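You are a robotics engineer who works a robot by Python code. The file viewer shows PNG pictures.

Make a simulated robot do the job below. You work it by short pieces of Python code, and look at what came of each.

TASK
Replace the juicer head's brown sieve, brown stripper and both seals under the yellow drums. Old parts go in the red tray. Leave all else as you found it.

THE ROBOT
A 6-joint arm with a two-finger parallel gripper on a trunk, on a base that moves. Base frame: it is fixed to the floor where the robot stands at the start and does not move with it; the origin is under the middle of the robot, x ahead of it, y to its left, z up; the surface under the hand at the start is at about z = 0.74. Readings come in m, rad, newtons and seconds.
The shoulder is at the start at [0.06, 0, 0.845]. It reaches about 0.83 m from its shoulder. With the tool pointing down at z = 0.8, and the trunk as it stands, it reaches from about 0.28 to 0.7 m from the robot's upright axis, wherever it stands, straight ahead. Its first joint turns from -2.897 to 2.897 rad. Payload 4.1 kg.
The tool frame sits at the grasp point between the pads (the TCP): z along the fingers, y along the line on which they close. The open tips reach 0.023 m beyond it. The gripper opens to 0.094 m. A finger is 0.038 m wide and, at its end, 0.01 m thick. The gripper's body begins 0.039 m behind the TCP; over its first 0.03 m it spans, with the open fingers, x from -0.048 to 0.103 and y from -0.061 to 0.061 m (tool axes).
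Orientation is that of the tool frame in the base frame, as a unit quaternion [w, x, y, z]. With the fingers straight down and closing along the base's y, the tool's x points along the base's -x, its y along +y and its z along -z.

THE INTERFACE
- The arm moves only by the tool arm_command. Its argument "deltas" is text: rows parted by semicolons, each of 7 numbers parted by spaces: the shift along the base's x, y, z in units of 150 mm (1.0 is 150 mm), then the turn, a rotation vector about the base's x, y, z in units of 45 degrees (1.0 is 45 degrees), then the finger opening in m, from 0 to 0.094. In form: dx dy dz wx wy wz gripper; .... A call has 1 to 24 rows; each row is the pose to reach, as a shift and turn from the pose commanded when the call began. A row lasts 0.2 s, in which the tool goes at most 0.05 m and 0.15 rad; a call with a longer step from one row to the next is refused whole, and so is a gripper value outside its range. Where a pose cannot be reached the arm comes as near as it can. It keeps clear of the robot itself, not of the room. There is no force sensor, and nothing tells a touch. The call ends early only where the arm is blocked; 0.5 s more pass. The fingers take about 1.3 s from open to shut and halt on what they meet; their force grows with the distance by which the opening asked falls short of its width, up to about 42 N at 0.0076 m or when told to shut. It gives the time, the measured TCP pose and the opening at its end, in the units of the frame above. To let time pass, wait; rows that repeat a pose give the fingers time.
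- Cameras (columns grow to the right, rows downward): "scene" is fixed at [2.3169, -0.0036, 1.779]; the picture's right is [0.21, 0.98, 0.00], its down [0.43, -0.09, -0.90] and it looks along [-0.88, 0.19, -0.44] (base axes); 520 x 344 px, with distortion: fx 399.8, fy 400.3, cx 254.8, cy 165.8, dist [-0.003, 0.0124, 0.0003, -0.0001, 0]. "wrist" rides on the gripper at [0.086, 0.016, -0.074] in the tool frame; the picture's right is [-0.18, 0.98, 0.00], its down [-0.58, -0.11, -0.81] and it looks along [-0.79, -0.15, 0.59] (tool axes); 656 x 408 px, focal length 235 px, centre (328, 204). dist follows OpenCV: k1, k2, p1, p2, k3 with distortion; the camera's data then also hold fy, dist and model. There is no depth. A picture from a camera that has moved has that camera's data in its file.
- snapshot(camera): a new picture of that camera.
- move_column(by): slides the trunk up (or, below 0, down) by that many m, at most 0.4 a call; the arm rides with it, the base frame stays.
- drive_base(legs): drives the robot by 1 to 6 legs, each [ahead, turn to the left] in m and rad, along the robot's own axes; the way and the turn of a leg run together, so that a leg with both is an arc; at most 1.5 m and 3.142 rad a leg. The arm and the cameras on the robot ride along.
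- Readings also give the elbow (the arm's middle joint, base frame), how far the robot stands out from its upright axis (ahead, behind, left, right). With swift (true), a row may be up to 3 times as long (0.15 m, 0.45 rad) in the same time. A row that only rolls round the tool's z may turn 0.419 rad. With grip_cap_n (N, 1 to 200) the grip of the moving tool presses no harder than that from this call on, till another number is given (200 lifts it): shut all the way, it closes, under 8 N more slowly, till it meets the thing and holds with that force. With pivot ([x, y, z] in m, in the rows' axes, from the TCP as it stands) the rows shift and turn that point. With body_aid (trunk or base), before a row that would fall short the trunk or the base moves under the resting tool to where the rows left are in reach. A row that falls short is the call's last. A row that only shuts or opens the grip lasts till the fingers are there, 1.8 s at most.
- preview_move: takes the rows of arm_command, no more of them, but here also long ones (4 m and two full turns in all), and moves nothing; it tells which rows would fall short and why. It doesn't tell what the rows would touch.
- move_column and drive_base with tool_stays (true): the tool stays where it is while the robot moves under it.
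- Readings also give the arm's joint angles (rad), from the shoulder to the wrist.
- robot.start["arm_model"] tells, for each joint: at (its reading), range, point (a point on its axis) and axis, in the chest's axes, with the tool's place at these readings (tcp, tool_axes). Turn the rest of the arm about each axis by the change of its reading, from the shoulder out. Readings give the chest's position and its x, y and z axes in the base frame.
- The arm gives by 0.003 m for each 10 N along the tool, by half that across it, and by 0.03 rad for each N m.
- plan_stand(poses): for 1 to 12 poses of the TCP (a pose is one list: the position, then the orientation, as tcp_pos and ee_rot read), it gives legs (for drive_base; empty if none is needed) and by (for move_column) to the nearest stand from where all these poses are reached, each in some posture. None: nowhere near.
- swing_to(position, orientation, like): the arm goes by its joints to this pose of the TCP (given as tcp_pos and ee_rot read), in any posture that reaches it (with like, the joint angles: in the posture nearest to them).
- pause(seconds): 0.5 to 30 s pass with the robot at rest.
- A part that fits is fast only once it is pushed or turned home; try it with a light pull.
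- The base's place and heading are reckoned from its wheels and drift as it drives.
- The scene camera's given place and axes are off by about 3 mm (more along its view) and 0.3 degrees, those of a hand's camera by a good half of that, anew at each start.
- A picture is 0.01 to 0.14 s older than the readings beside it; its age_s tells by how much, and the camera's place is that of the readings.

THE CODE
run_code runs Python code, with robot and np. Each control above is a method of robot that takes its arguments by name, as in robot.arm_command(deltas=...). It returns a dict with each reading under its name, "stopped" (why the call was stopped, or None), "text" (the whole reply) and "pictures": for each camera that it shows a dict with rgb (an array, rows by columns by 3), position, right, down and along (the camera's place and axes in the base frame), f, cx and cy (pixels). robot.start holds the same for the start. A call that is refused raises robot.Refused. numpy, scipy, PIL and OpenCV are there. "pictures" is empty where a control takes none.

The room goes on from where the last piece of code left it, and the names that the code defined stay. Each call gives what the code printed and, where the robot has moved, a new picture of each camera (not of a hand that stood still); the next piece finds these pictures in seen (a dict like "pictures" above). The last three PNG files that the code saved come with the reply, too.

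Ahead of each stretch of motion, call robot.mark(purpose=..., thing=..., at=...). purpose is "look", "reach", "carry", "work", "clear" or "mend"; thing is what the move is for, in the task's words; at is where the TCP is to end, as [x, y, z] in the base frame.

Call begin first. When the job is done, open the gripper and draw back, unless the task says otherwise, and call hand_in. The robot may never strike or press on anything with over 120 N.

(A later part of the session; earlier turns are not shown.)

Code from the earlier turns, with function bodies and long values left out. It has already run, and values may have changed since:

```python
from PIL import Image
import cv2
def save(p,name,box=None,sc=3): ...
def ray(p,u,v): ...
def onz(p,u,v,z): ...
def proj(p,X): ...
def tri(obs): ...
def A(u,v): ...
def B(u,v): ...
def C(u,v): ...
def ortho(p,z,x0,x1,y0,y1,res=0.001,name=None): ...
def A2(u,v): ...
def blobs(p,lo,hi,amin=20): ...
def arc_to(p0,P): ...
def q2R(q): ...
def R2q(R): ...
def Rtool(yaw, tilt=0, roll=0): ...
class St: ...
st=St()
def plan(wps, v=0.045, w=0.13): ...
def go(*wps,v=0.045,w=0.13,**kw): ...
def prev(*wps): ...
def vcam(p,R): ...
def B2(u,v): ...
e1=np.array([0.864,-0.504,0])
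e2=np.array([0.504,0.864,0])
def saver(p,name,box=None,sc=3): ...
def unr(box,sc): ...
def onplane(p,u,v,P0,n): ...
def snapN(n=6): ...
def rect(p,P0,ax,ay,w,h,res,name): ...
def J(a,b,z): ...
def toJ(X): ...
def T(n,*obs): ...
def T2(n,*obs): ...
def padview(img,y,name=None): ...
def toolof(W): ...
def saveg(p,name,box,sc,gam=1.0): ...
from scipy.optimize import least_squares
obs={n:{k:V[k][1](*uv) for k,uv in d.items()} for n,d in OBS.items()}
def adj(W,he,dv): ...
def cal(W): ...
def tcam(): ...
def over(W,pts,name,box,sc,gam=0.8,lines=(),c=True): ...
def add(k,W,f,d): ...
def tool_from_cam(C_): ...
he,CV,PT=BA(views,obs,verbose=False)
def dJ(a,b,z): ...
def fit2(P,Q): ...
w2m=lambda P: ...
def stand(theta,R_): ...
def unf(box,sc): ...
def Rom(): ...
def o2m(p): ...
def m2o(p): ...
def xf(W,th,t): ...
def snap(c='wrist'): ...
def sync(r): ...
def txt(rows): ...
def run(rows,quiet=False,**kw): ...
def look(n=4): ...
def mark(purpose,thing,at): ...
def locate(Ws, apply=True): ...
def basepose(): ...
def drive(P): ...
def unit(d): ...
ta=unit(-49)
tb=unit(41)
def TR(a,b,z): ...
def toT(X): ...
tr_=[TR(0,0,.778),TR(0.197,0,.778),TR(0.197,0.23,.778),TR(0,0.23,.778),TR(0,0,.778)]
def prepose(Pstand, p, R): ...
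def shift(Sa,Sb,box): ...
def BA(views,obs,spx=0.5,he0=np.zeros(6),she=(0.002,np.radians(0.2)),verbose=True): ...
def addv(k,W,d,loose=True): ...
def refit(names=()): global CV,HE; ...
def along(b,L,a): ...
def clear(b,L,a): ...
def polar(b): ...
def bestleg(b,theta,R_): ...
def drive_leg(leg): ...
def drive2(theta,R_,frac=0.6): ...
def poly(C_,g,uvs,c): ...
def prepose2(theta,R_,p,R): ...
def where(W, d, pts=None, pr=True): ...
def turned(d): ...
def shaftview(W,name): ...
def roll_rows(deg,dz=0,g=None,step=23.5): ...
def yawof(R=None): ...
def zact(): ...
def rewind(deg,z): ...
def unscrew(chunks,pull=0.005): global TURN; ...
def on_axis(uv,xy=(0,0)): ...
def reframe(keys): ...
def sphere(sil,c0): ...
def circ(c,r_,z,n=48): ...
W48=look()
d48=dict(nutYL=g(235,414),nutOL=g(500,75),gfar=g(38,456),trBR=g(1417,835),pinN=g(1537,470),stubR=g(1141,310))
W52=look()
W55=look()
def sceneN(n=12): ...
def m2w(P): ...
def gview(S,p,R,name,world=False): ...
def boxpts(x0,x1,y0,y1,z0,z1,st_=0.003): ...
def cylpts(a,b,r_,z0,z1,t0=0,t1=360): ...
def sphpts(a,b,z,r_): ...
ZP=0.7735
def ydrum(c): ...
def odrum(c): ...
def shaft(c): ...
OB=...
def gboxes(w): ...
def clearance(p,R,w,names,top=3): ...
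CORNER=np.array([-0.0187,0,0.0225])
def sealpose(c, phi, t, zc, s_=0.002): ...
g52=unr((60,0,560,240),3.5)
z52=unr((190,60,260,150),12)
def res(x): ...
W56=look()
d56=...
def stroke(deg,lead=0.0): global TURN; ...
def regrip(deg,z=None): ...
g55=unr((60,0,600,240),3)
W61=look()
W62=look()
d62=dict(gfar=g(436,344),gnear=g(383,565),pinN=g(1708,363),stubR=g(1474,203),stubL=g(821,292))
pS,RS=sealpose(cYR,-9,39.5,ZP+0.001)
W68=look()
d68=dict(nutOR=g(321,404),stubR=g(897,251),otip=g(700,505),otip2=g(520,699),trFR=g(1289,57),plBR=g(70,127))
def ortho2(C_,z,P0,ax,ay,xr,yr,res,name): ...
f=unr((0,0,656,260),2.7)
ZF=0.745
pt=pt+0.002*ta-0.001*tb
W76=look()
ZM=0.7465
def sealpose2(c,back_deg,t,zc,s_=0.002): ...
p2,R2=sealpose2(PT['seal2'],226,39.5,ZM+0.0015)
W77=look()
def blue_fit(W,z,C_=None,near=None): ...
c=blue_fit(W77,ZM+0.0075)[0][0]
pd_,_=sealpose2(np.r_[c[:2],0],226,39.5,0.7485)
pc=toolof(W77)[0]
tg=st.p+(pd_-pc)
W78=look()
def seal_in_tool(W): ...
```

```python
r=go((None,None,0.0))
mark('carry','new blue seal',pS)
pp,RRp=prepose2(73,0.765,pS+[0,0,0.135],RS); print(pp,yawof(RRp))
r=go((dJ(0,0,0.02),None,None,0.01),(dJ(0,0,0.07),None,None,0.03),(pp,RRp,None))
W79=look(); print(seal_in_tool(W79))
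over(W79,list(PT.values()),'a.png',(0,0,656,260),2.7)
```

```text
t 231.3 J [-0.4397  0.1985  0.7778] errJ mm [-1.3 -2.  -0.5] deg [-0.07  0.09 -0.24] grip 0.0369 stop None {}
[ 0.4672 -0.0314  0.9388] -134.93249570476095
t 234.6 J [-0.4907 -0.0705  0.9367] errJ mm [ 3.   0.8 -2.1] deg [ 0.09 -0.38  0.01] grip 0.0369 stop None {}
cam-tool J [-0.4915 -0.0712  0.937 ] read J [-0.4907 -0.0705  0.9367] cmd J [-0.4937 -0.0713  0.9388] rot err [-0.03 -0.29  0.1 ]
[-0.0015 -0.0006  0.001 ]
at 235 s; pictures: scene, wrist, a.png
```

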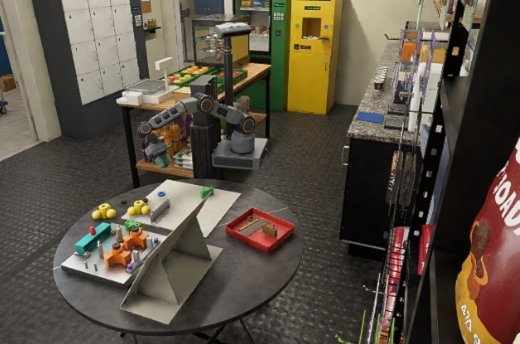

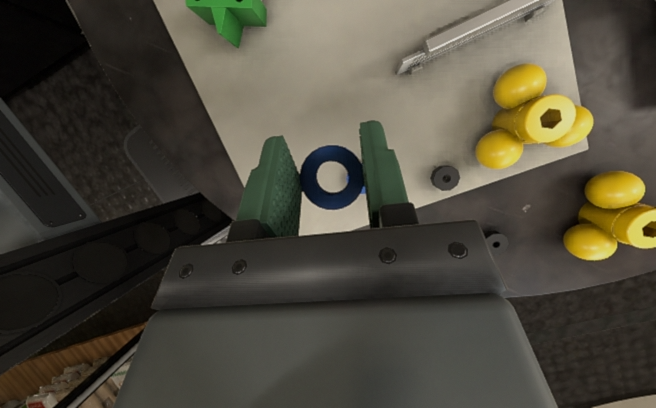

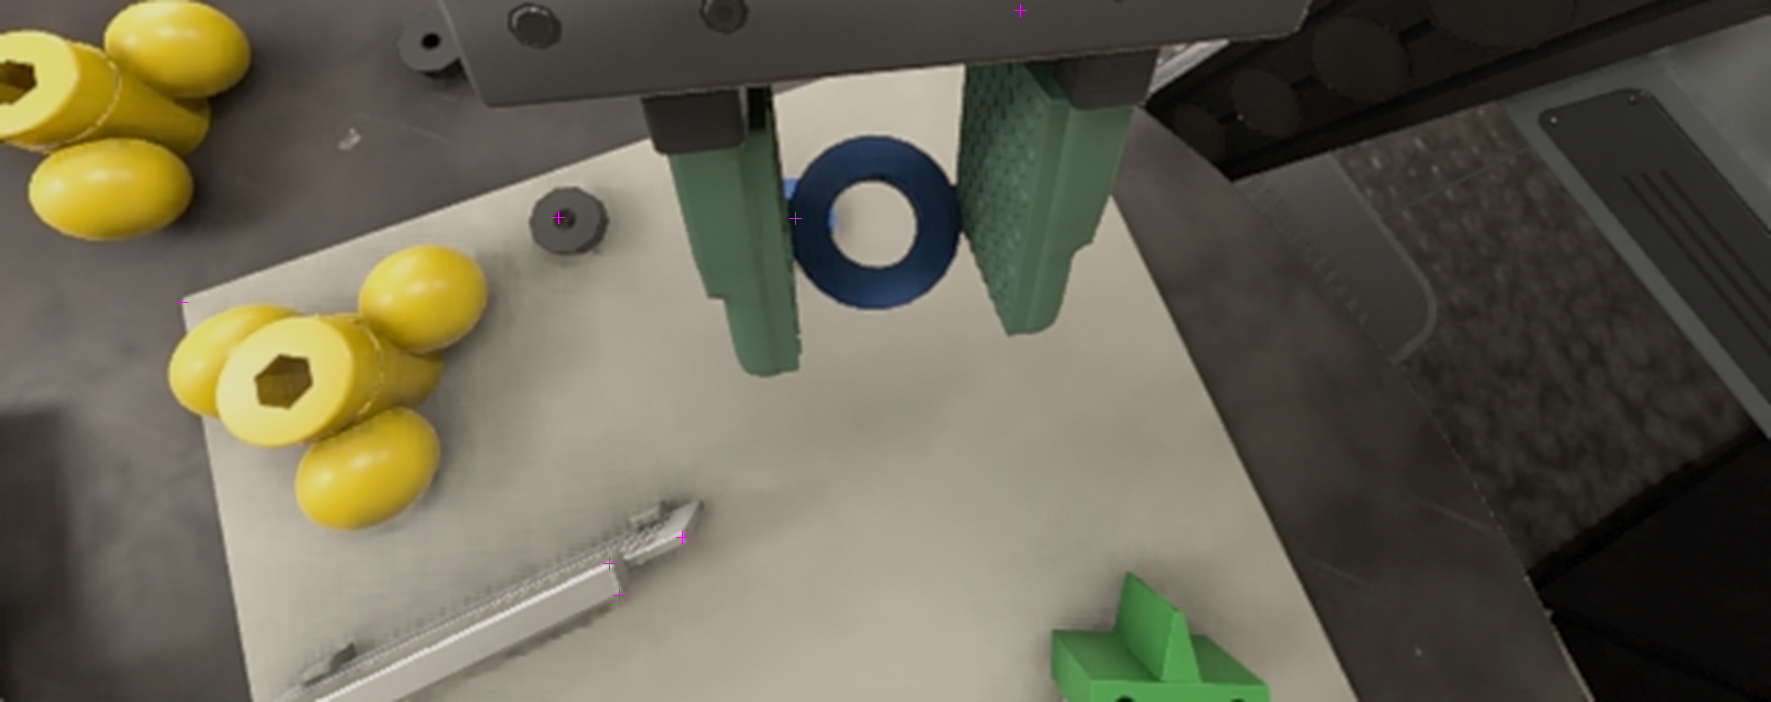

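```python
PT['knobL']=onz(cal(W61),*unr((60,0,600,240),3)(816,408),0.758)
PT['drumR']=onz(cal(W55),*g55(806,425),0.8015); PT['drumL']=np.array([0.6056,-0.3178,0.7945])
drive2(73,0.768,0.6)
W80=look()
over(W80,list(PT.values()),'a.png',(0,0,656,260),2.7)
```

```text
leg [-0.791  1.   ] clear 0.114
t 238.8 stopped None polar [31.746  0.766  5.403] grip 0.0369
leg [-0.545  0.546] clear 0.059
t 242.4 stopped None polar [71.075  0.756 -2.298] grip 0.0369
cam-tool J [ 0.0833 -0.0355  0.9371] read J [ 0.0833 -0.0342  0.9356] cmd J [ 0.0833 -0.0349  0.9363] rot err [ 0.04 -0.12 -0.14]
at 242 s; pictures: scene, wrist, a.png
```

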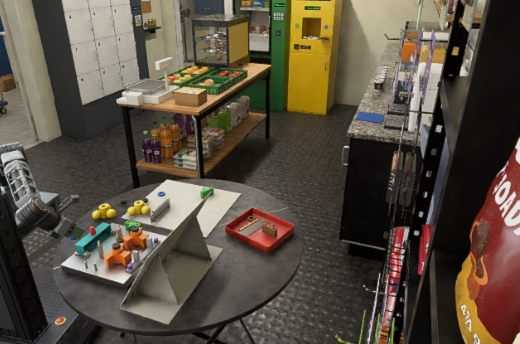

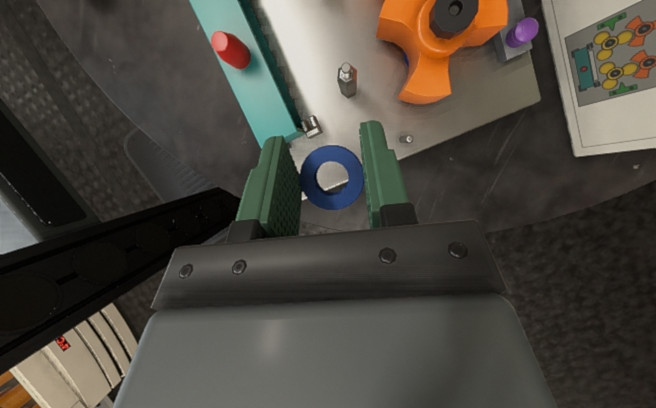

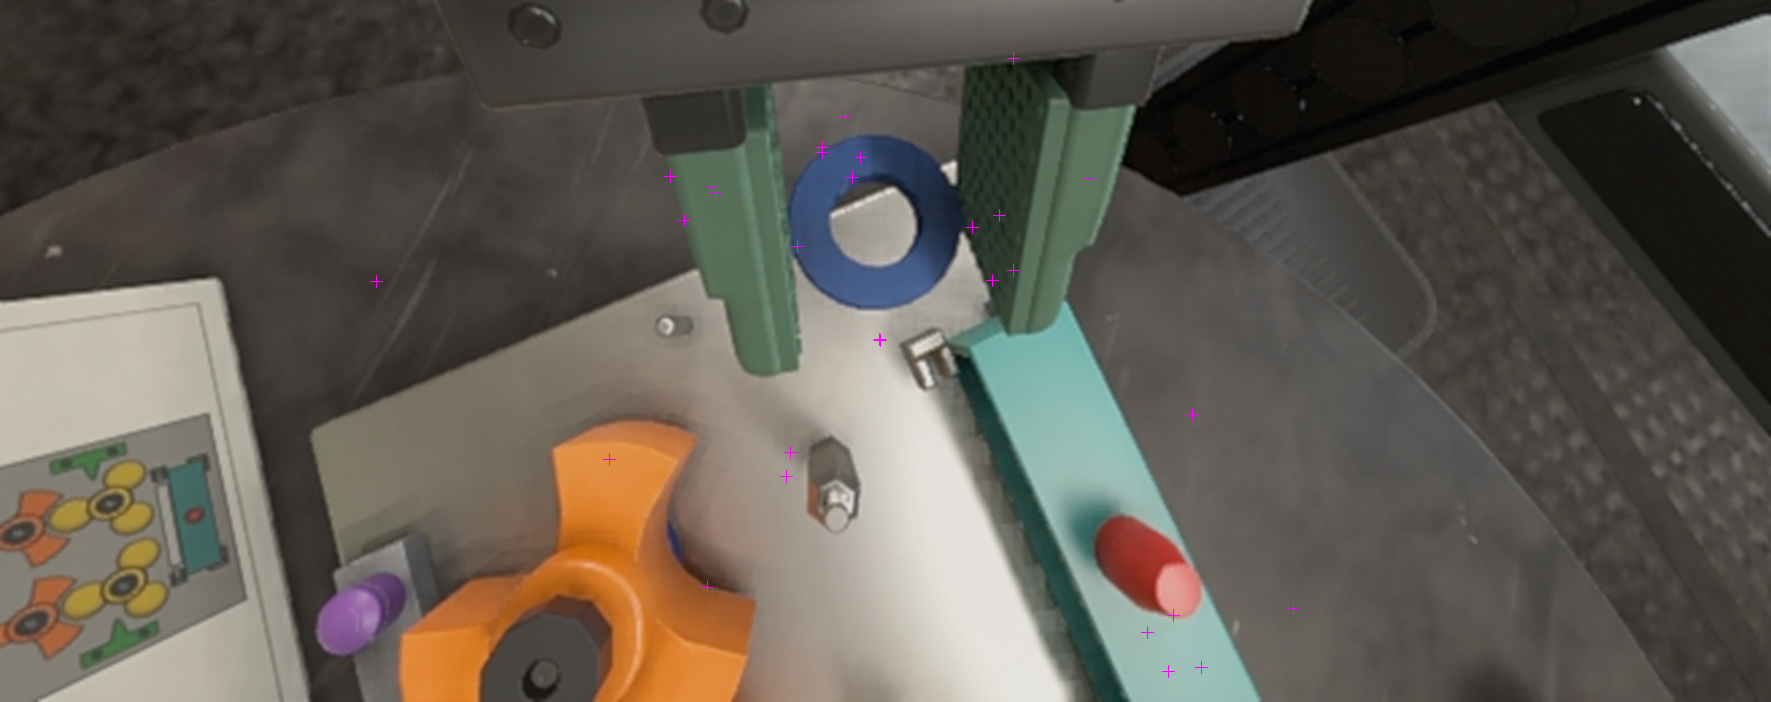

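```python
d80=dict(stubR=f(836,518),nutOR=f(541,679),red=f(1178,589),trBR=f(969,354),plBR=f(311,433),otip=f(745,657),obot=f(755,600),pinF=f(664,326))
dd=dict(d80); del dd['pinF']
locate([(W80,dd)]); print(polar(basepose()))
addv('48',W48,d48); addv('56',W56,d56); addv('62',W62,d62); addv('68',W68,d68); addv('80',W80,d80)
addv('52',W52,dict(pinN=g52(1402,453),pinF=g52(1311,327),trBR=g52(1414,638),trBL=g52(716,796),nsR=g52(128,577),red=g52(1181,771),stubR=z52(553,160)))
obs['nutOL'].pop('2')
refit(['stubR','nutYR','nutYL','pinF','pinN','bfar','bnear','trBR','trBL','nutOR','nutOL'])
```

```text
turn deg -1.69 shift at tool mm [ 17.9 -47.5  -0. ] res [-0.4 -0.4 -0.2 -1.1  0.9  0.3 -0.   1.7 -0.2  1.4  0.1  0.2 -0.  -0.8 -0. ]
(np.float64(72.39303835584883), np.float64(0.7875108233237629), np.float64(-5.303028204024125))
rms px 0.39 he [ 1.7  1.1 -0.6] [-0.03 -0.14  0.12]
62 [ 2.1 -1.7  0.6] [-0.01 -0.03  0.21]
68 [ 0.5 -0.5 -0.3] [-0.02  0.01 -0.02]
80 [-0.2  0.3  0.2] [-0.   -0.01  0.01]
52 [1.2 0.1 0.7] [-0.    0.01  0.08]
[(('otip', '3'), [-1.2, 0.2]), (('bNI', '6'), [-1.3, 0.5]), (('railBR', '7'), [-1.5, 0.1]), (('plBR', '7'), [1.4, 1.3]), (('railFR', '8'), [1.3, 0.3]), (('gfar', '29'), [-0.4, 2.3]), (('trBR', '35'), [1.4, 0.7]), (('trBR', '80'), [-0.1, 1.7])]
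stubR [ 0.0536 -0.0312  0.8498]
nutYR [ 0.0534 -0.0313  0.8541]
nutYL [-0.0623 -0.0302  0.854 ]
pinF [0.1262 0.002  0.8081]
pinN [ 0.1251 -0.042   0.8033]
bfar [0.1252 0.0021 0.814 ]
bnear [ 0.1248 -0.0417  0.8144]
trBR [ 0.0743 -0.0921  0.8235]
trBL [-0.0842 -0.0907  0.8226]
nutOR [0.0543 0.0494 0.8543]
nutOL [-0.0616  0.0509  0.8541]
at 242 s; pictures: none, as the robot has not moved
```

```python
cYR=PT['stubR']*[1,1,0]; cYL=PT['nutYL']*[1,1,0]; PT['stubL']=cYL+[0,0,0.8498]
pS,RS=sealpose(cYR,-9,39.5,ZP+0.0015,0.0025)
prev((pS+[0,0,0.09],RS),(pS,RS))
r=go((pS+[0,0,0.105],RS,None,0.035),(pS+[0,0,0.085],None,None,0.012))
W81=look()
over(W81,list(PT.values()),'a.png',(120,40,560,250),4)
```

```text
every row is in reach
t 244.0 J [ 0.0578 -0.0327  0.8892] errJ mm [ 1.9 -1.1 -0.1] deg [ 0.1   0.03 -0.24] grip 0.0369 stop None {}
cam-tool J [ 0.0579 -0.0316  0.8911] read J [ 0.0578 -0.0327  0.8892] cmd J [ 0.0559 -0.0316  0.8893] rot err [ 0.08  0.09 -0.1 ]
at 244 s; pictures: scene, wrist, a.png
```

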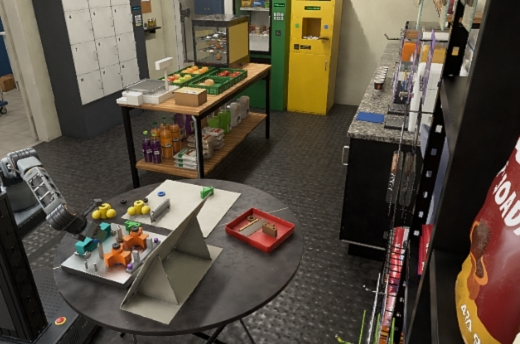

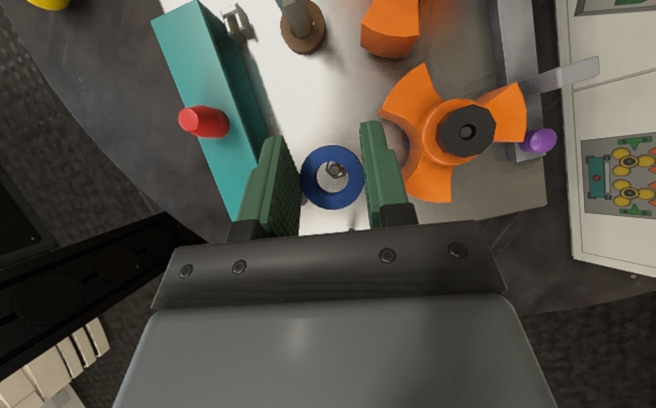

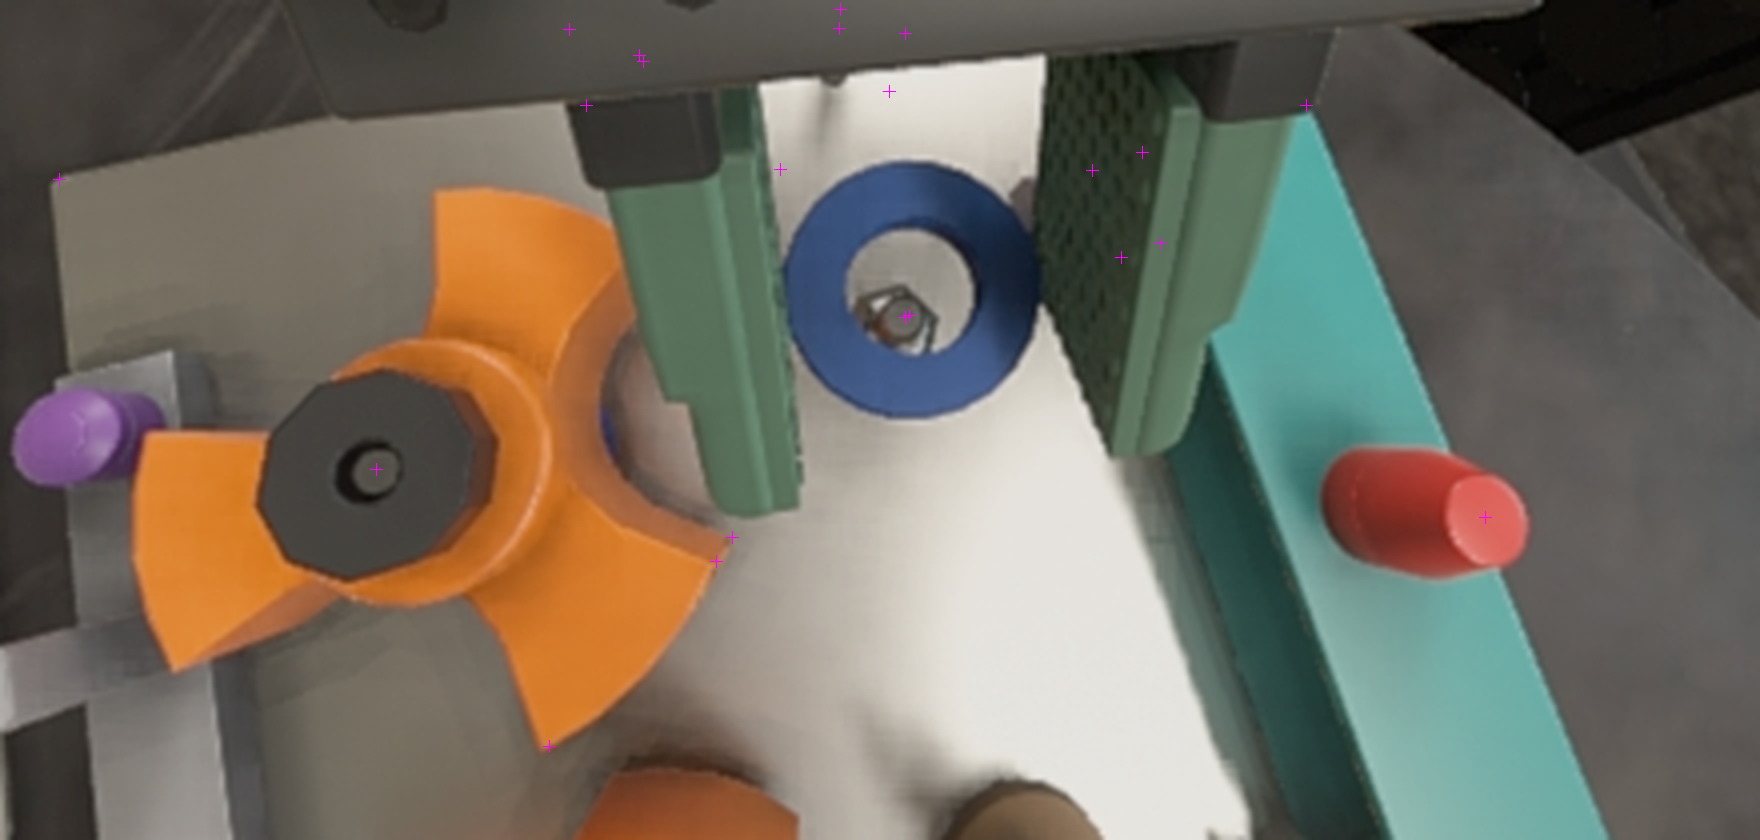

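```python
g=unr((120,40,560,250),4)
def seal_off(W,seal_uv,stub_uv):
    C_=cal(W); p,R=toolof(W); zc=(p+R.apply(CORNER))[2]; dz=(p[2]-W['tcp'][2])/2
    a_=onz(C_,*seal_uv,zc+0.0058); b_=onz(C_,*stub_uv,0.8498+dz); d=(b_-a_)*[1,1,0]; print('stub - seal (J mm)',np.array([d@e1,d@e2]).round(4)*1000); return d
SEAL_UV=g(913,289)
d=seal_off(W81,SEAL_UV,g(903,318))
r=go((st.p+d-[0,0,0.006],None,None),(st.p+d-[0,0,0.022],None,None,0.008))
W82=look()
over(W82,[],'a.png',(270,130,390,230),8)
```

```text
stub - seal (J mm) [-2.3  0.6]
t 245.6 J [ 0.057  -0.0293  0.868 ] errJ mm [3.3 1.7 0.7] deg [ 0.1   0.03 -0.24] grip 0.0369 stop None {}
cam-tool J [ 0.0564 -0.0306  0.8692] read J [ 0.057  -0.0293  0.868 ] cmd J [ 0.0537 -0.031   0.8673] rot err [ 0.15 -0.03 -0.15]
at 246 s; pictures: scene, wrist, a.png
```

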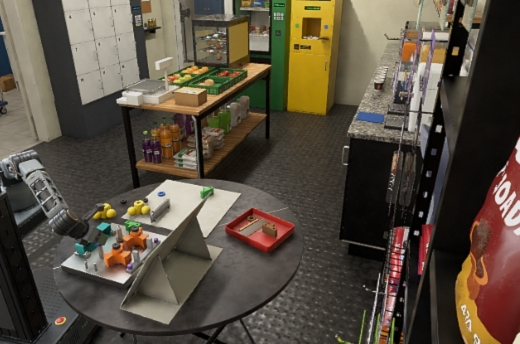

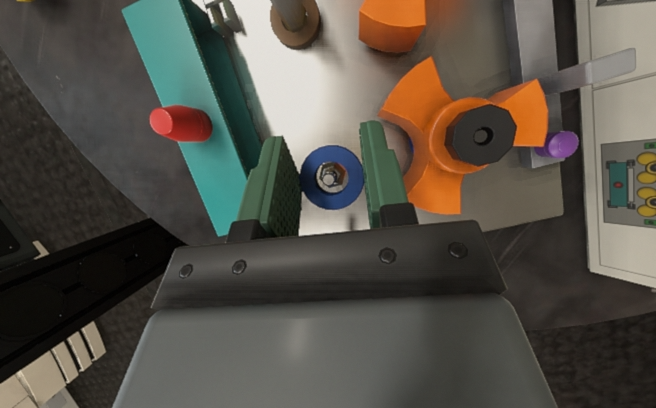

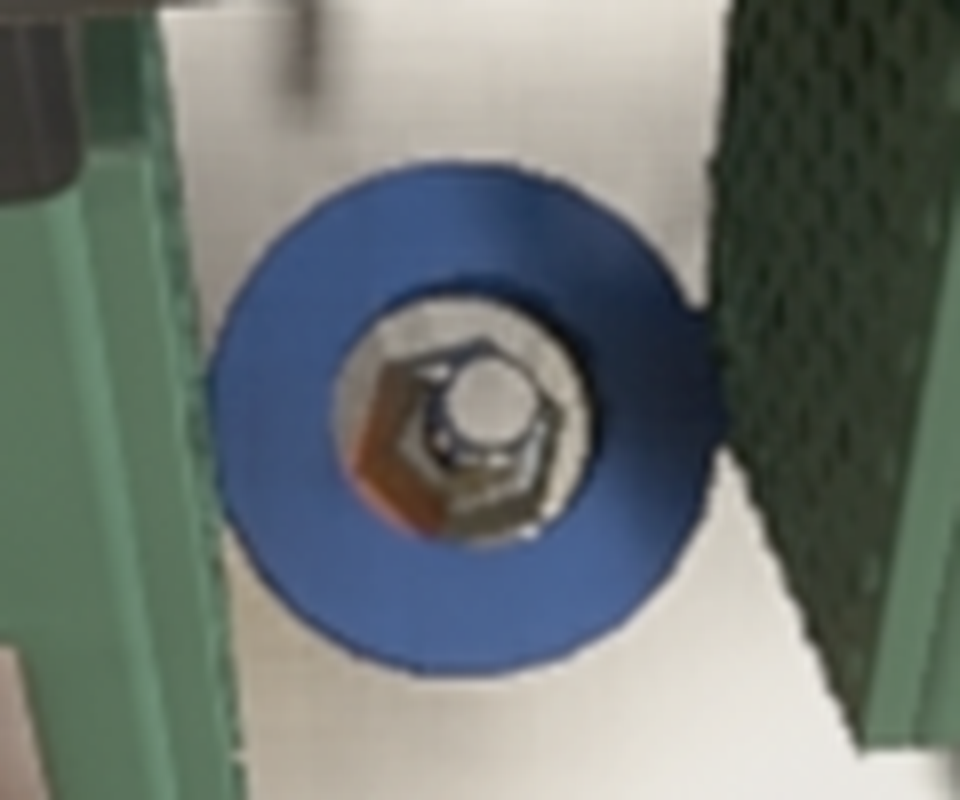

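```python
print(toJ(st.p), st.g, toJ(pS))
```

```text
[ 0.0537 -0.031   0.8673] 0.0 [ 0.0559 -0.0316  0.8043]
at 246 s; pictures: none, as the robot has not moved
```

```python
W=look(); W83=W
over(W,[PT['stubR']],'a.png',(230,70,430,240),5,gam=0.6)
print(W['rgb'].shape, toJ(pS), CORNER, toJ(o2m(st.r['tcp_pos'])))
print('corner now',toJ(toolof(W)[0]+toolof(W)[1].apply(CORNER)))
print(toJ(pS+RS.apply(CORNER)), toJ(cYR if len(cYR)==3 else np.r_[cYR,0]))
S=snap('scene'); Image.fromarray(S['rgb']).resize((1040,688),Image.LANCZOS).save('s.png')
```

```text
cam-tool J [ 0.0564 -0.0306  0.8692] read J [ 0.057  -0.0293  0.868 ] cmd J [ 0.0537 -0.031   0.8673] rot err [ 0.15 -0.03 -0.15]
(408, 656, 3) [ 0.0559 -0.0316  0.8043] [-0.0187  0.      0.0225] [ 0.057  -0.0293  0.868 ]
corner now [ 0.0565 -0.0305  0.84  ]
[ 0.0561 -0.0316  0.775 ] [ 0.0536 -0.0312  0.    ]
at 246 s; pictures: a.png, s.png
```

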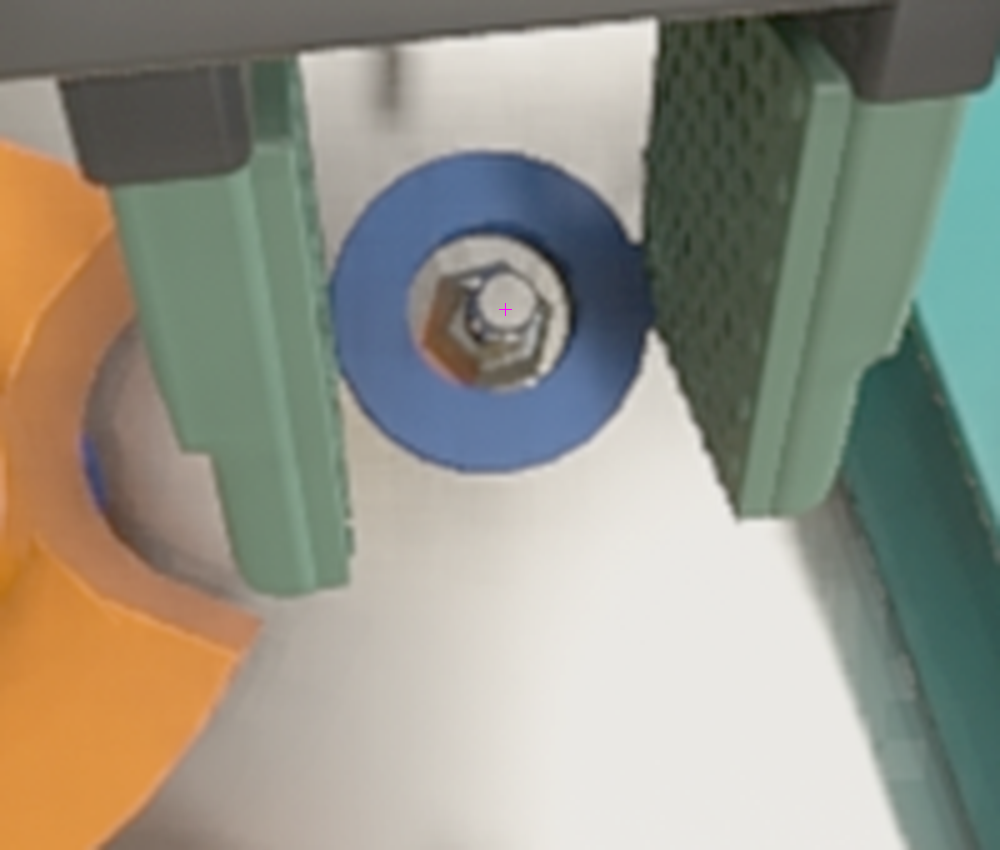

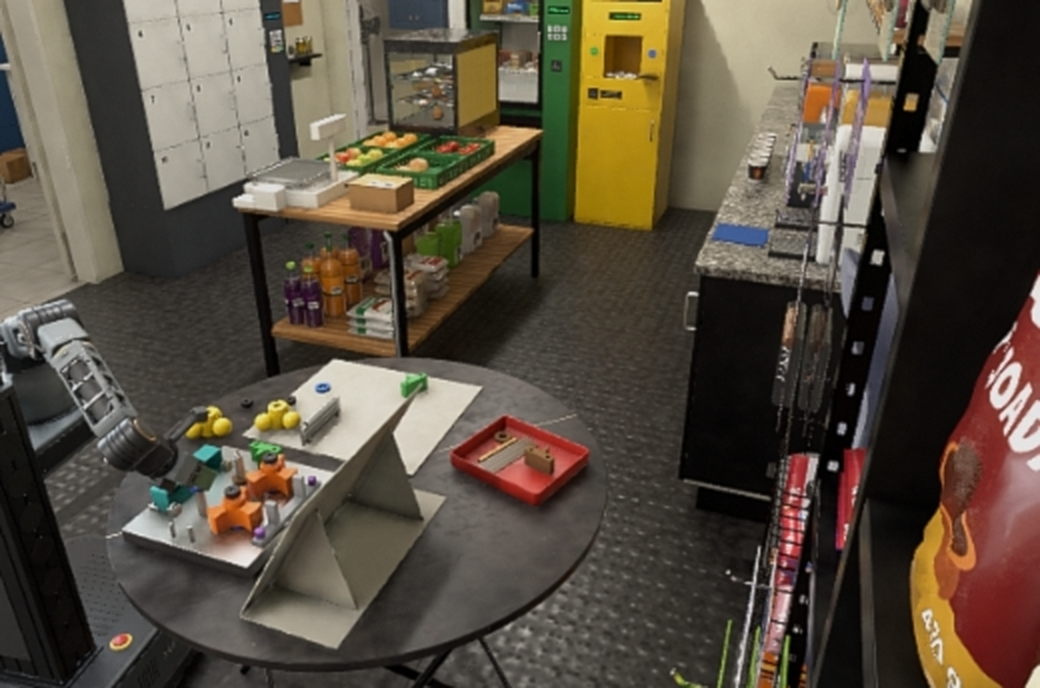

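```python
mark('carry','new blue seal',pS)
r=go((J(0.0535,-0.0312,0.845),None,None),v=0.012)
e=o2m(r['tcp_pos'])[2]-st.p[2]
if e<0.003:
    r=go((J(0.0535,-0.0314,0.812),None,None),v=0.018)
W=look(); W84=W
over(W,[PT['stubR']],'a.png',(200,40,460,260),4,gam=0.6)
```

```text
t 246.4 J [ 0.0549 -0.0324  0.8453] errJ mm [ 1.4 -1.2  0.3] deg [ 0.06 -0.07 -0.25] grip 0.0369 stop None {}
t 247.2 J [ 0.0554 -0.0321  0.8115] errJ mm [ 1.9 -0.7 -0.5] deg [ 0.06 -0.07 -0.25] grip 0.0369 stop None {}
cam-tool J [ 0.0545 -0.0315  0.8134] read J [ 0.0554 -0.0321  0.8115] cmd J [ 0.0535 -0.0314  0.812 ] rot err [ 0.16 -0.06 -0.19]
at 247 s; pictures: scene, wrist, a.png
```

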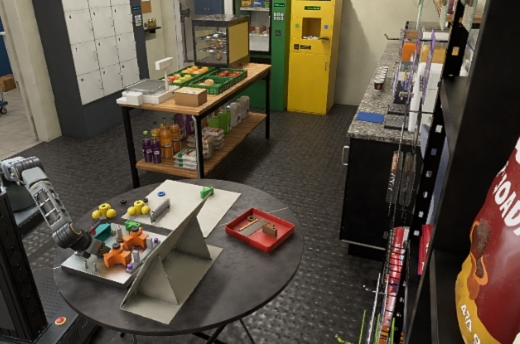

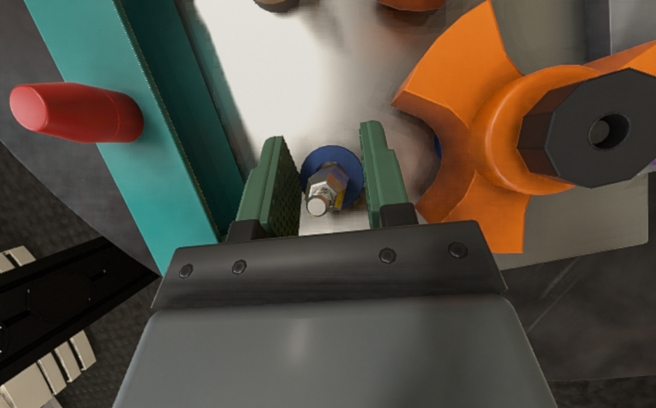

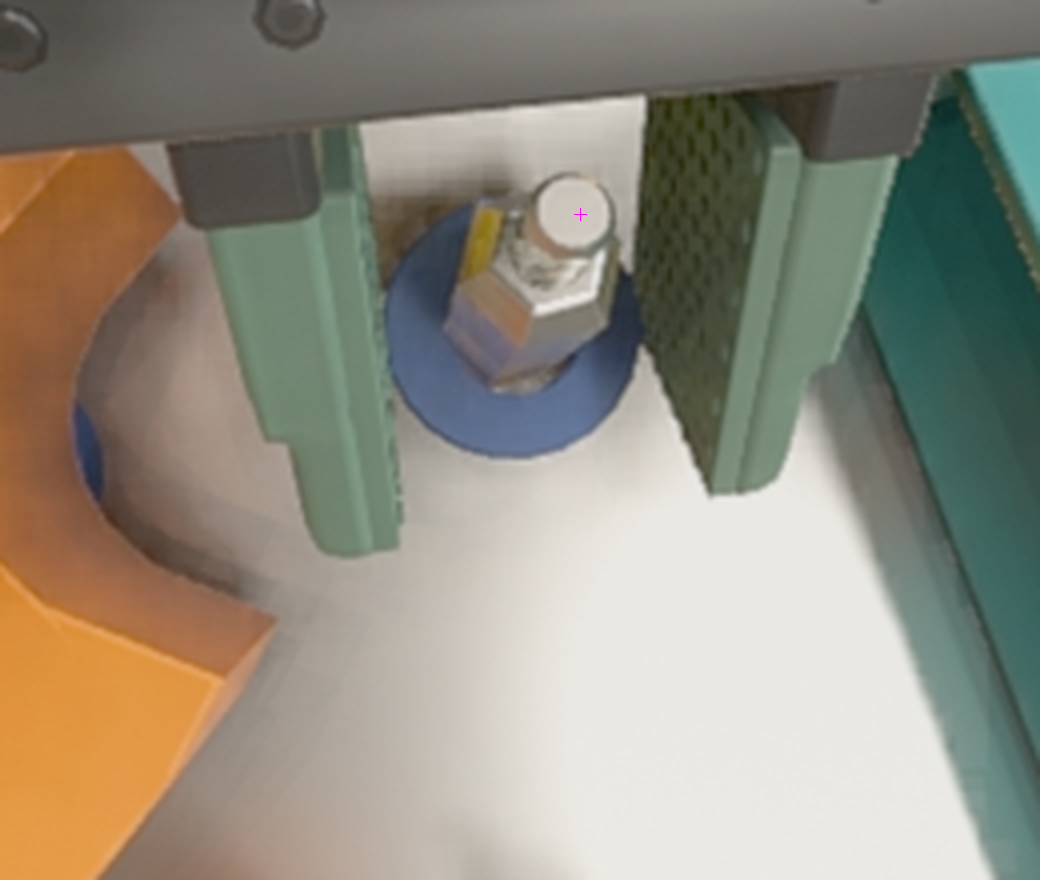

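```python
mark('work','new blue seal',J(0.0535,-0.0314,0.8035))
r=go((J(0.0535,-0.0314,0.8045),None,None),(J(0.0535,-0.0314,0.7995),None,None),v=0.005)
W=look(); W85=W
over(W,[PT['stubR']],'a.png',(200,40,460,260),4,gam=0.6)
print(blue_fit(W,ZP+0.0075))
```

```text
t 248.2 J [ 0.0547 -0.0326  0.8025] errJ mm [ 1.1 -1.2  3. ] deg [ 0.23 -0.03 -0.17] grip 0.0369 stop None {}
cam-tool J [ 0.0557 -0.0326  0.8036] read J [ 0.0547 -0.0326  0.8025] cmd J [ 0.0535 -0.0314  0.7995] rot err [ 0.4  -0.01 -0.18]
[(array([ 0.9596, -0.273 ,  0.0178]), 'outer', np.float64(3.74)), (array([ 0.8563, -0.2715,  0.0034]), 'outer', np.float64(1.1)), (array([1344.6534, 2225.4782, 2599.9791]), 'outer', np.float64(14.99)), (array([ 0.8861, -0.316 ,  0.0049]), 'hole', np.float64(1.57)), (array([ 0.7971, -0.4387,  0.1196]), 'outer', np.float64(21.51))]
at 248 s; pictures: scene, wrist, a.png
```

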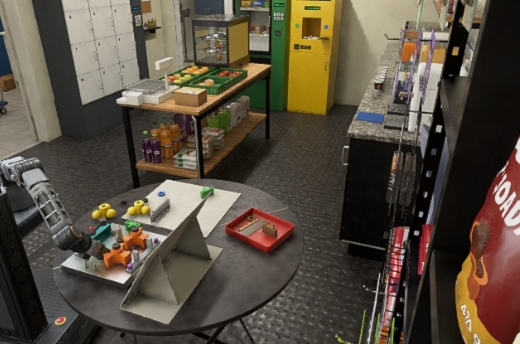

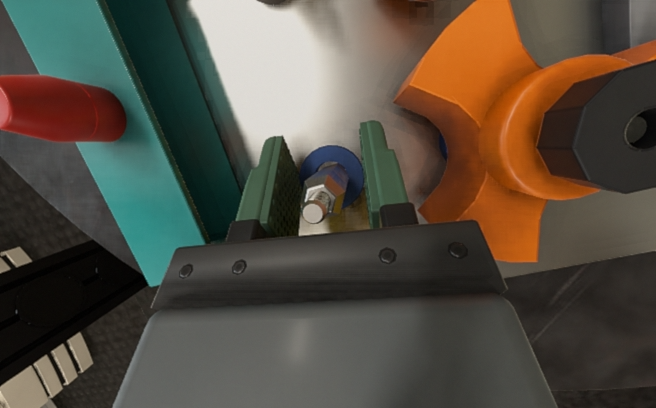

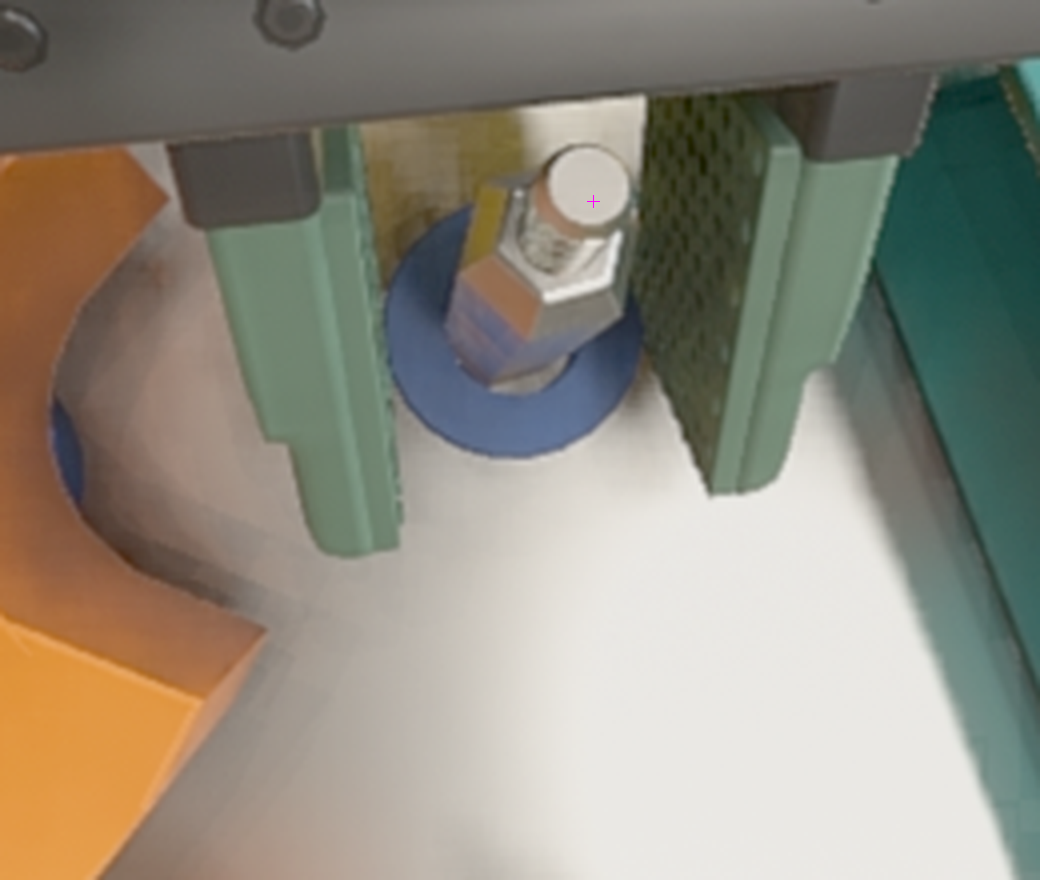

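```python
print(list(OB))
pL,RL=sealpose(cYL,-7,41,ZP+0.001)
print(toJ(pL))
names=[n for n in OB]
for dz in [0,0.02,0.04,0.06,0.08,0.09]:
    print(dz,clearance(pL+[0,0,dz],RL,0.047,names,top=6))
pa=st.p.copy(); pa[2]=0.89
for f in np.linspace(0,1,5):
    p=pa*(1-f)+(pL+[0,0,0.087])*f
    print(f,clearance(p,RL,0.047,names,top=4))
prev((pa,None),(pL+[0,0,0.087],RL),(pL,RL))
```

```text
['trough', 'spout', 'guideR', 'guideL', 'oR', 'oL', 'pins', 'green', 'yL', 'yR', 'shR', 'shL', 'newstrip']
[-0.0597 -0.0305  0.8037]
0 [(np.float64(-6.4), 'yL', 'fing+'), (np.float64(-6.4), 'yL', 'fing-'), (np.float64(-5.8), 'yR', 'block'), (np.float64(-4.8), 'yL', 'tip+'), (np.float64(-4.8), 'yL', 'tip-'), (np.float64(-4.6), 'yL', 'car-')]
0.02 [(np.float64(-5.0), 'yL', 'tip+'), (np.float64(-4.1), 'yL', 'tip-'), (np.float64(-0.3), 'yL', 'fing+'), (np.float64(-0.3), 'yL', 'fing-'), (np.float64(5.6), 'yR', 'block'), (np.float64(7.2), 'yL', 'car-')]
0.04 [(np.float64(-4.5), 'yL', 'tip+'), (np.float64(2.2), 'yL', 'tip-'), (np.float64(4.1), 'yL', 'fing+'), (np.float64(4.4), 'yL', 'fing-'), (np.float64(14.9), 'oL', 'fing+'), (np.float64(15.8), 'shL', 'tip+')]
0.06 [(np.float64(1.8), 'yL', 'tip+'), (np.float64(2.2), 'yL', 'tip-'), (np.float64(10.9), 'yL', 'fing+'), (np.float64(11.2), 'yL', 'fing-'), (np.float64(15.8), 'shL', 'tip+'), (np.float64(16.2), 'shL', 'tip-')]
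0.08 [(np.float64(8.4), 'yL', 'tip+'), (np.float64(8.8), 'yL', 'tip-'), (np.float64(19.6), 'shL', 'tip+'), (np.float64(19.9), 'shL', 'tip-'), (np.float64(22.2), 'yL', 'fing+'), (np.float64(22.3), 'yL', 'fing-')]
0.09 [(np.float64(13.1), 'yL', 'tip+'), (np.float64(13.2), 'yL', 'tip-'), (np.float64(23.1), 'shL', 'tip+'), (np.float64(23.3), 'shL', 'tip-'), (np.float64(30.6), 'yL', 'fing+'), (np.float64(30.7), 'yL', 'fing-')]
0.0 [(np.float64(10.5), 'yR', 'tip+'), (np.float64(10.5), 'yR', 'tip-'), (np.float64(21.4), 'shR', 'tip+'), (np.float64(21.4), 'shR', 'tip-')]
0.25 [(np.float64(20.3), 'yR', 'tip+'), (np.float64(24.1), 'yR', 'tip-'), (np.float64(25.6), 'yR', 'fing+'), (np.float64(28.1), 'yR', 'fing-')]
0.5 [(np.float64(34.3), 'yR', 'block'), (np.float64(35.8), 'yL', 'tip-'), (np.float64(36.9), 'shR', 'block'), (np.float64(37.6), 'spout', 'tip-')]
0.75 [(np.float64(20.3), 'yL', 'tip-'), (np.float64(23.8), 'yL', 'tip+'), (np.float64(30.4), 'shL', 'tip-'), (np.float64(34.3), 'shL', 'tip+')]
1.0 [(np.float64(10.9), 'yL', 'tip+'), (np.float64(11.2), 'yL', 'tip-'), (np.float64(21.6), 'shL', 'tip+'), (np.float64(21.9), 'shL', 'tip-')]
every row is in reach
at 248 s; pictures: scene, wrist
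```

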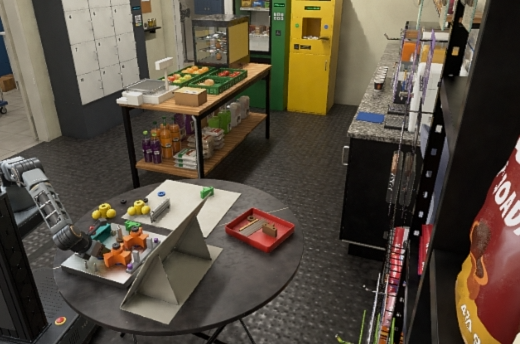

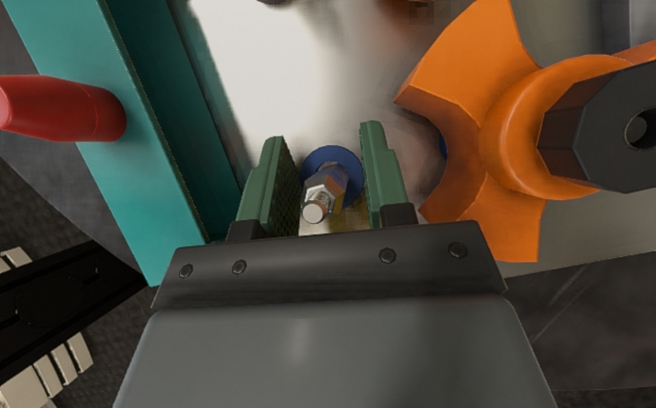

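```python
names=[n for n in OB if n not in('yL','yR','newstrip')]
for dz in [0,0.01,0.02,0.04,0.06,0.08]:
    print(dz,clearance(pL+[0,0,dz],RL,0.047,names,top=6))
pa=st.p.copy(); pa[2]=0.865
for f in np.linspace(0,1,7):
    p=pa*(1-f)+(pL+[0,0,0.062])*f
    print(f,clearance(p,RL,0.047,names,top=4))
for k in OB: print(k,OB[k].min(0),OB[k].max(0))
```

```text
0 [(np.float64(5.0), 'trough', 'body'), (np.float64(5.7), 'shL', 'rail'), (np.float64(5.9), 'oL', 'car+'), (np.float64(6.7), 'trough', 'rail'), (np.float64(7.3), 'oL', 'rail'), (np.float64(8.4), 'oL', 'fing+')]
0.01 [(np.float64(8.1), 'trough', 'rail'), (np.float64(8.4), 'oL', 'fing+'), (np.float64(8.6), 'oL', 'car+'), (np.float64(8.9), 'guideL', 'tip-'), (np.float64(9.2), 'oL', 'tip+'), (np.float64(9.6), 'shL', 'rail')]
0.02 [(np.float64(8.4), 'oL', 'fing+'), (np.float64(9.2), 'oL', 'tip+'), (np.float64(10.2), 'spout', 'body'), (np.float64(10.3), 'guideL', 'tip-'), (np.float64(15.0), 'oL', 'car+'), (np.float64(15.2), 'trough', 'rail')]
0.04 [(np.float64(14.9), 'oL', 'fing+'), (np.float64(15.8), 'shL', 'tip+'), (np.float64(16.2), 'shL', 'tip-'), (np.float64(17.1), 'oL', 'tip+'), (np.float64(17.3), 'shL', 'fing+'), (np.float64(17.6), 'shL', 'fing-')]
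0.06 [(np.float64(15.8), 'shL', 'tip+'), (np.float64(16.2), 'shL', 'tip-'), (np.float64(22.0), 'shL', 'fing+'), (np.float64(22.3), 'shL', 'fing-'), (np.float64(26.6), 'oL', 'tip+'), (np.float64(29.3), 'trough', 'tip-')]
0.08 [(np.float64(19.6), 'shL', 'tip+'), (np.float64(19.9), 'shL', 'tip-'), (np.float64(31.8), 'shL', 'fing+'), (np.float64(32.0), 'shL', 'fing-'), (np.float64(32.7), 'oL', 'tip+'), (np.float64(40.2), 'oL', 'fing+')]
0.0 [(np.float64(16.0), 'shR', 'tip+'), (np.float64(16.0), 'shR', 'tip-'), (np.float64(21.8), 'shR', 'fing+'), (np.float64(21.8), 'shR', 'fing-')]
0.16666666666666666 [(np.float64(17.8), 'shR', 'fing+'), (np.float64(17.8), 'shR', 'tip+'), (np.float64(20.5), 'oR', 'tip+'), (np.float64(22.0), 'shR', 'fing-')]
0.3333333333333333 [(np.float64(15.7), 'oR', 'tip+'), (np.float64(22.2), 'shR', 'block'), (np.float64(22.9), 'shR', 'fing+'), (np.float64(25.0), 'shR', 'car+')]
0.5 [(np.float64(11.9), 'shR', 'block'), (np.float64(25.5), 'oR', 'tip+'), (np.float64(28.0), 'shR', 'rail'), (np.float64(29.5), 'trough', 'tip-')]
0.6666666666666666 [(np.float64(15.0), 'shR', 'block'), (np.float64(20.3), 'shL', 'tip-'), (np.float64(20.4), 'oL', 'tip+'), (np.float64(27.2), 'shL', 'tip+')]
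0.8333333333333333 [(np.float64(17.2), 'oL', 'tip+'), (np.float64(17.6), 'shL', 'tip-'), (np.float64(21.5), 'shL', 'tip+'), (np.float64(28.9), 'shR', 'block')]
1.0 [(np.float64(15.9), 'shL', 'tip+'), (np.float64(16.2), 'shL', 'tip-'), (np.float64(22.7), 'shL', 'fing+'), (np.float64(23.0), 'shL', 'fing-')]
trough [-0.0845 -0.1305  0.7735] [ 0.0745 -0.091   0.8235]
spout [-0.0145 -0.121   0.823 ] [ 0.0055 -0.101   0.854 ]
guideR [ 0.06   -0.091   0.7735] [ 0.083 -0.073  0.791]
guideL [-0.093  -0.091   0.7735] [-0.07  -0.072  0.791]
oR [0.0045 0.0099 0.78  ] [0.1037 0.0996 0.854 ]
oL [-0.1113  0.0117  0.78  ] [-0.0121  0.1014  0.854 ]
pins [ 0.1217 -0.0457  0.7735] [0.1294 0.0057 0.804 ]
green [-0.143  -0.053   0.7735] [-0.102  0.017  0.813]
yL [-0.1138 -0.0685  0.78  ] [-0.0106  0.0264  0.854 ]
yR [ 0.0019 -0.0698  0.78  ] [0.1051 0.0251 0.854 ]
shR [ 0.0459 -0.0389  0.781 ] [ 0.0609 -0.0239  0.8515]
shL [-0.0697 -0.0375  0.781 ] [-0.0547 -0.0225  0.8515]
newstrip [ 0.117  -0.055   0.7735] [0.135 0.015 0.813]
at 248 s; pictures: none, as the robot has not moved
```

```python
mark('clear','new blue seal',J(0.0535,-0.0314,0.872))
go((J(0.0535,-0.0314,0.8035),None,None),(None,None,0.047),quiet=True)
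mark('reach','old left seal',pL)
go((J(0.0535,-0.0314,0.86),None,None,0.035),(J(0.04,-0.031,0.874),None,None),(J(-0.045,-0.0305,0.874),RL,None),(pL+[0,0,0.058],RL,None),(pL+[0,0,0.04],RL,None,0.02),v=0.04)
W=look(); W86=W
ring=lambda c,r_,z:[np.r_[c[:2],z]+r_*unit(a) for a in range(0,361,15)]
over(W,[PT['stubL'],PT['nutOL']],'a.png',(200,40,460,260),4,gam=0.6,lines=[ring(cYL,0.019,ZP+0.0075)])
```

```text
t 251.3 J [-0.0588 -0.0308  0.8428] errJ mm [ 0.8 -0.2 -0.9] deg [0.04 0.09 0.16] grip 0.047 stop None {}
cam-tool J [-0.059  -0.0304  0.8442] read J [-0.0588 -0.0308  0.8428] cmd J [-0.0597 -0.0305  0.8437] rot err [0.03 0.17 0.09]
at 251 s; pictures: scene, wrist, a.png
```

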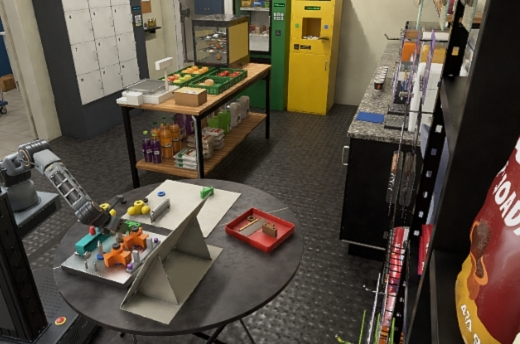

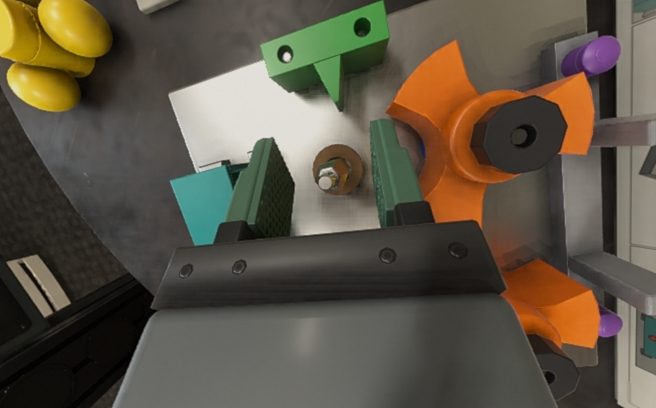

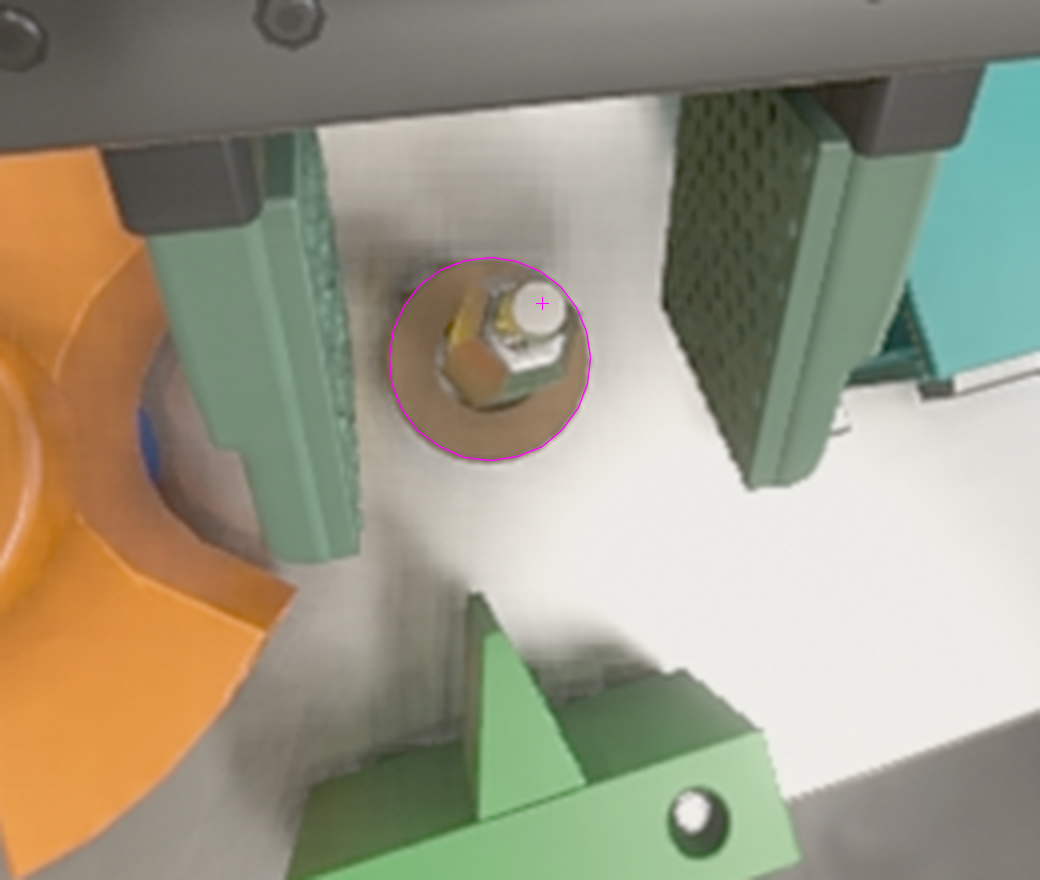

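```python
p=pL-0.0005*e1; p[2]=0.8033
go((p+[0,0,0.006],None,None,0.025),(p,None,None,0.008))
go((None,None,0.0))
W=look(); W87=W
over(W,[PT['stubL'],PT['nutOL']],'a.png',(200,40,460,260),4,gam=0.6,lines=[ring(cYL,0.019,ZP+0.0075)])
```

```text
t 252.1 J [-0.0596 -0.0319  0.8025] errJ mm [ 0.5 -1.4 -0.8] deg [-0.06  0.12  0.2 ] grip 0.047 stop None {}
t 253.1 J [-0.0596 -0.0317  0.8026] errJ mm [ 0.6 -1.1 -0.7] deg [-0.06  0.12  0.2 ] grip 0.0366 stop None {}
cam-tool J [-0.0586 -0.0297  0.8035] read J [-0.0596 -0.0317  0.8026] cmd J [-0.0602 -0.0305  0.8033] rot err [0.02 0.08 0.28]
at 253 s; pictures: scene, wrist, a.png
```

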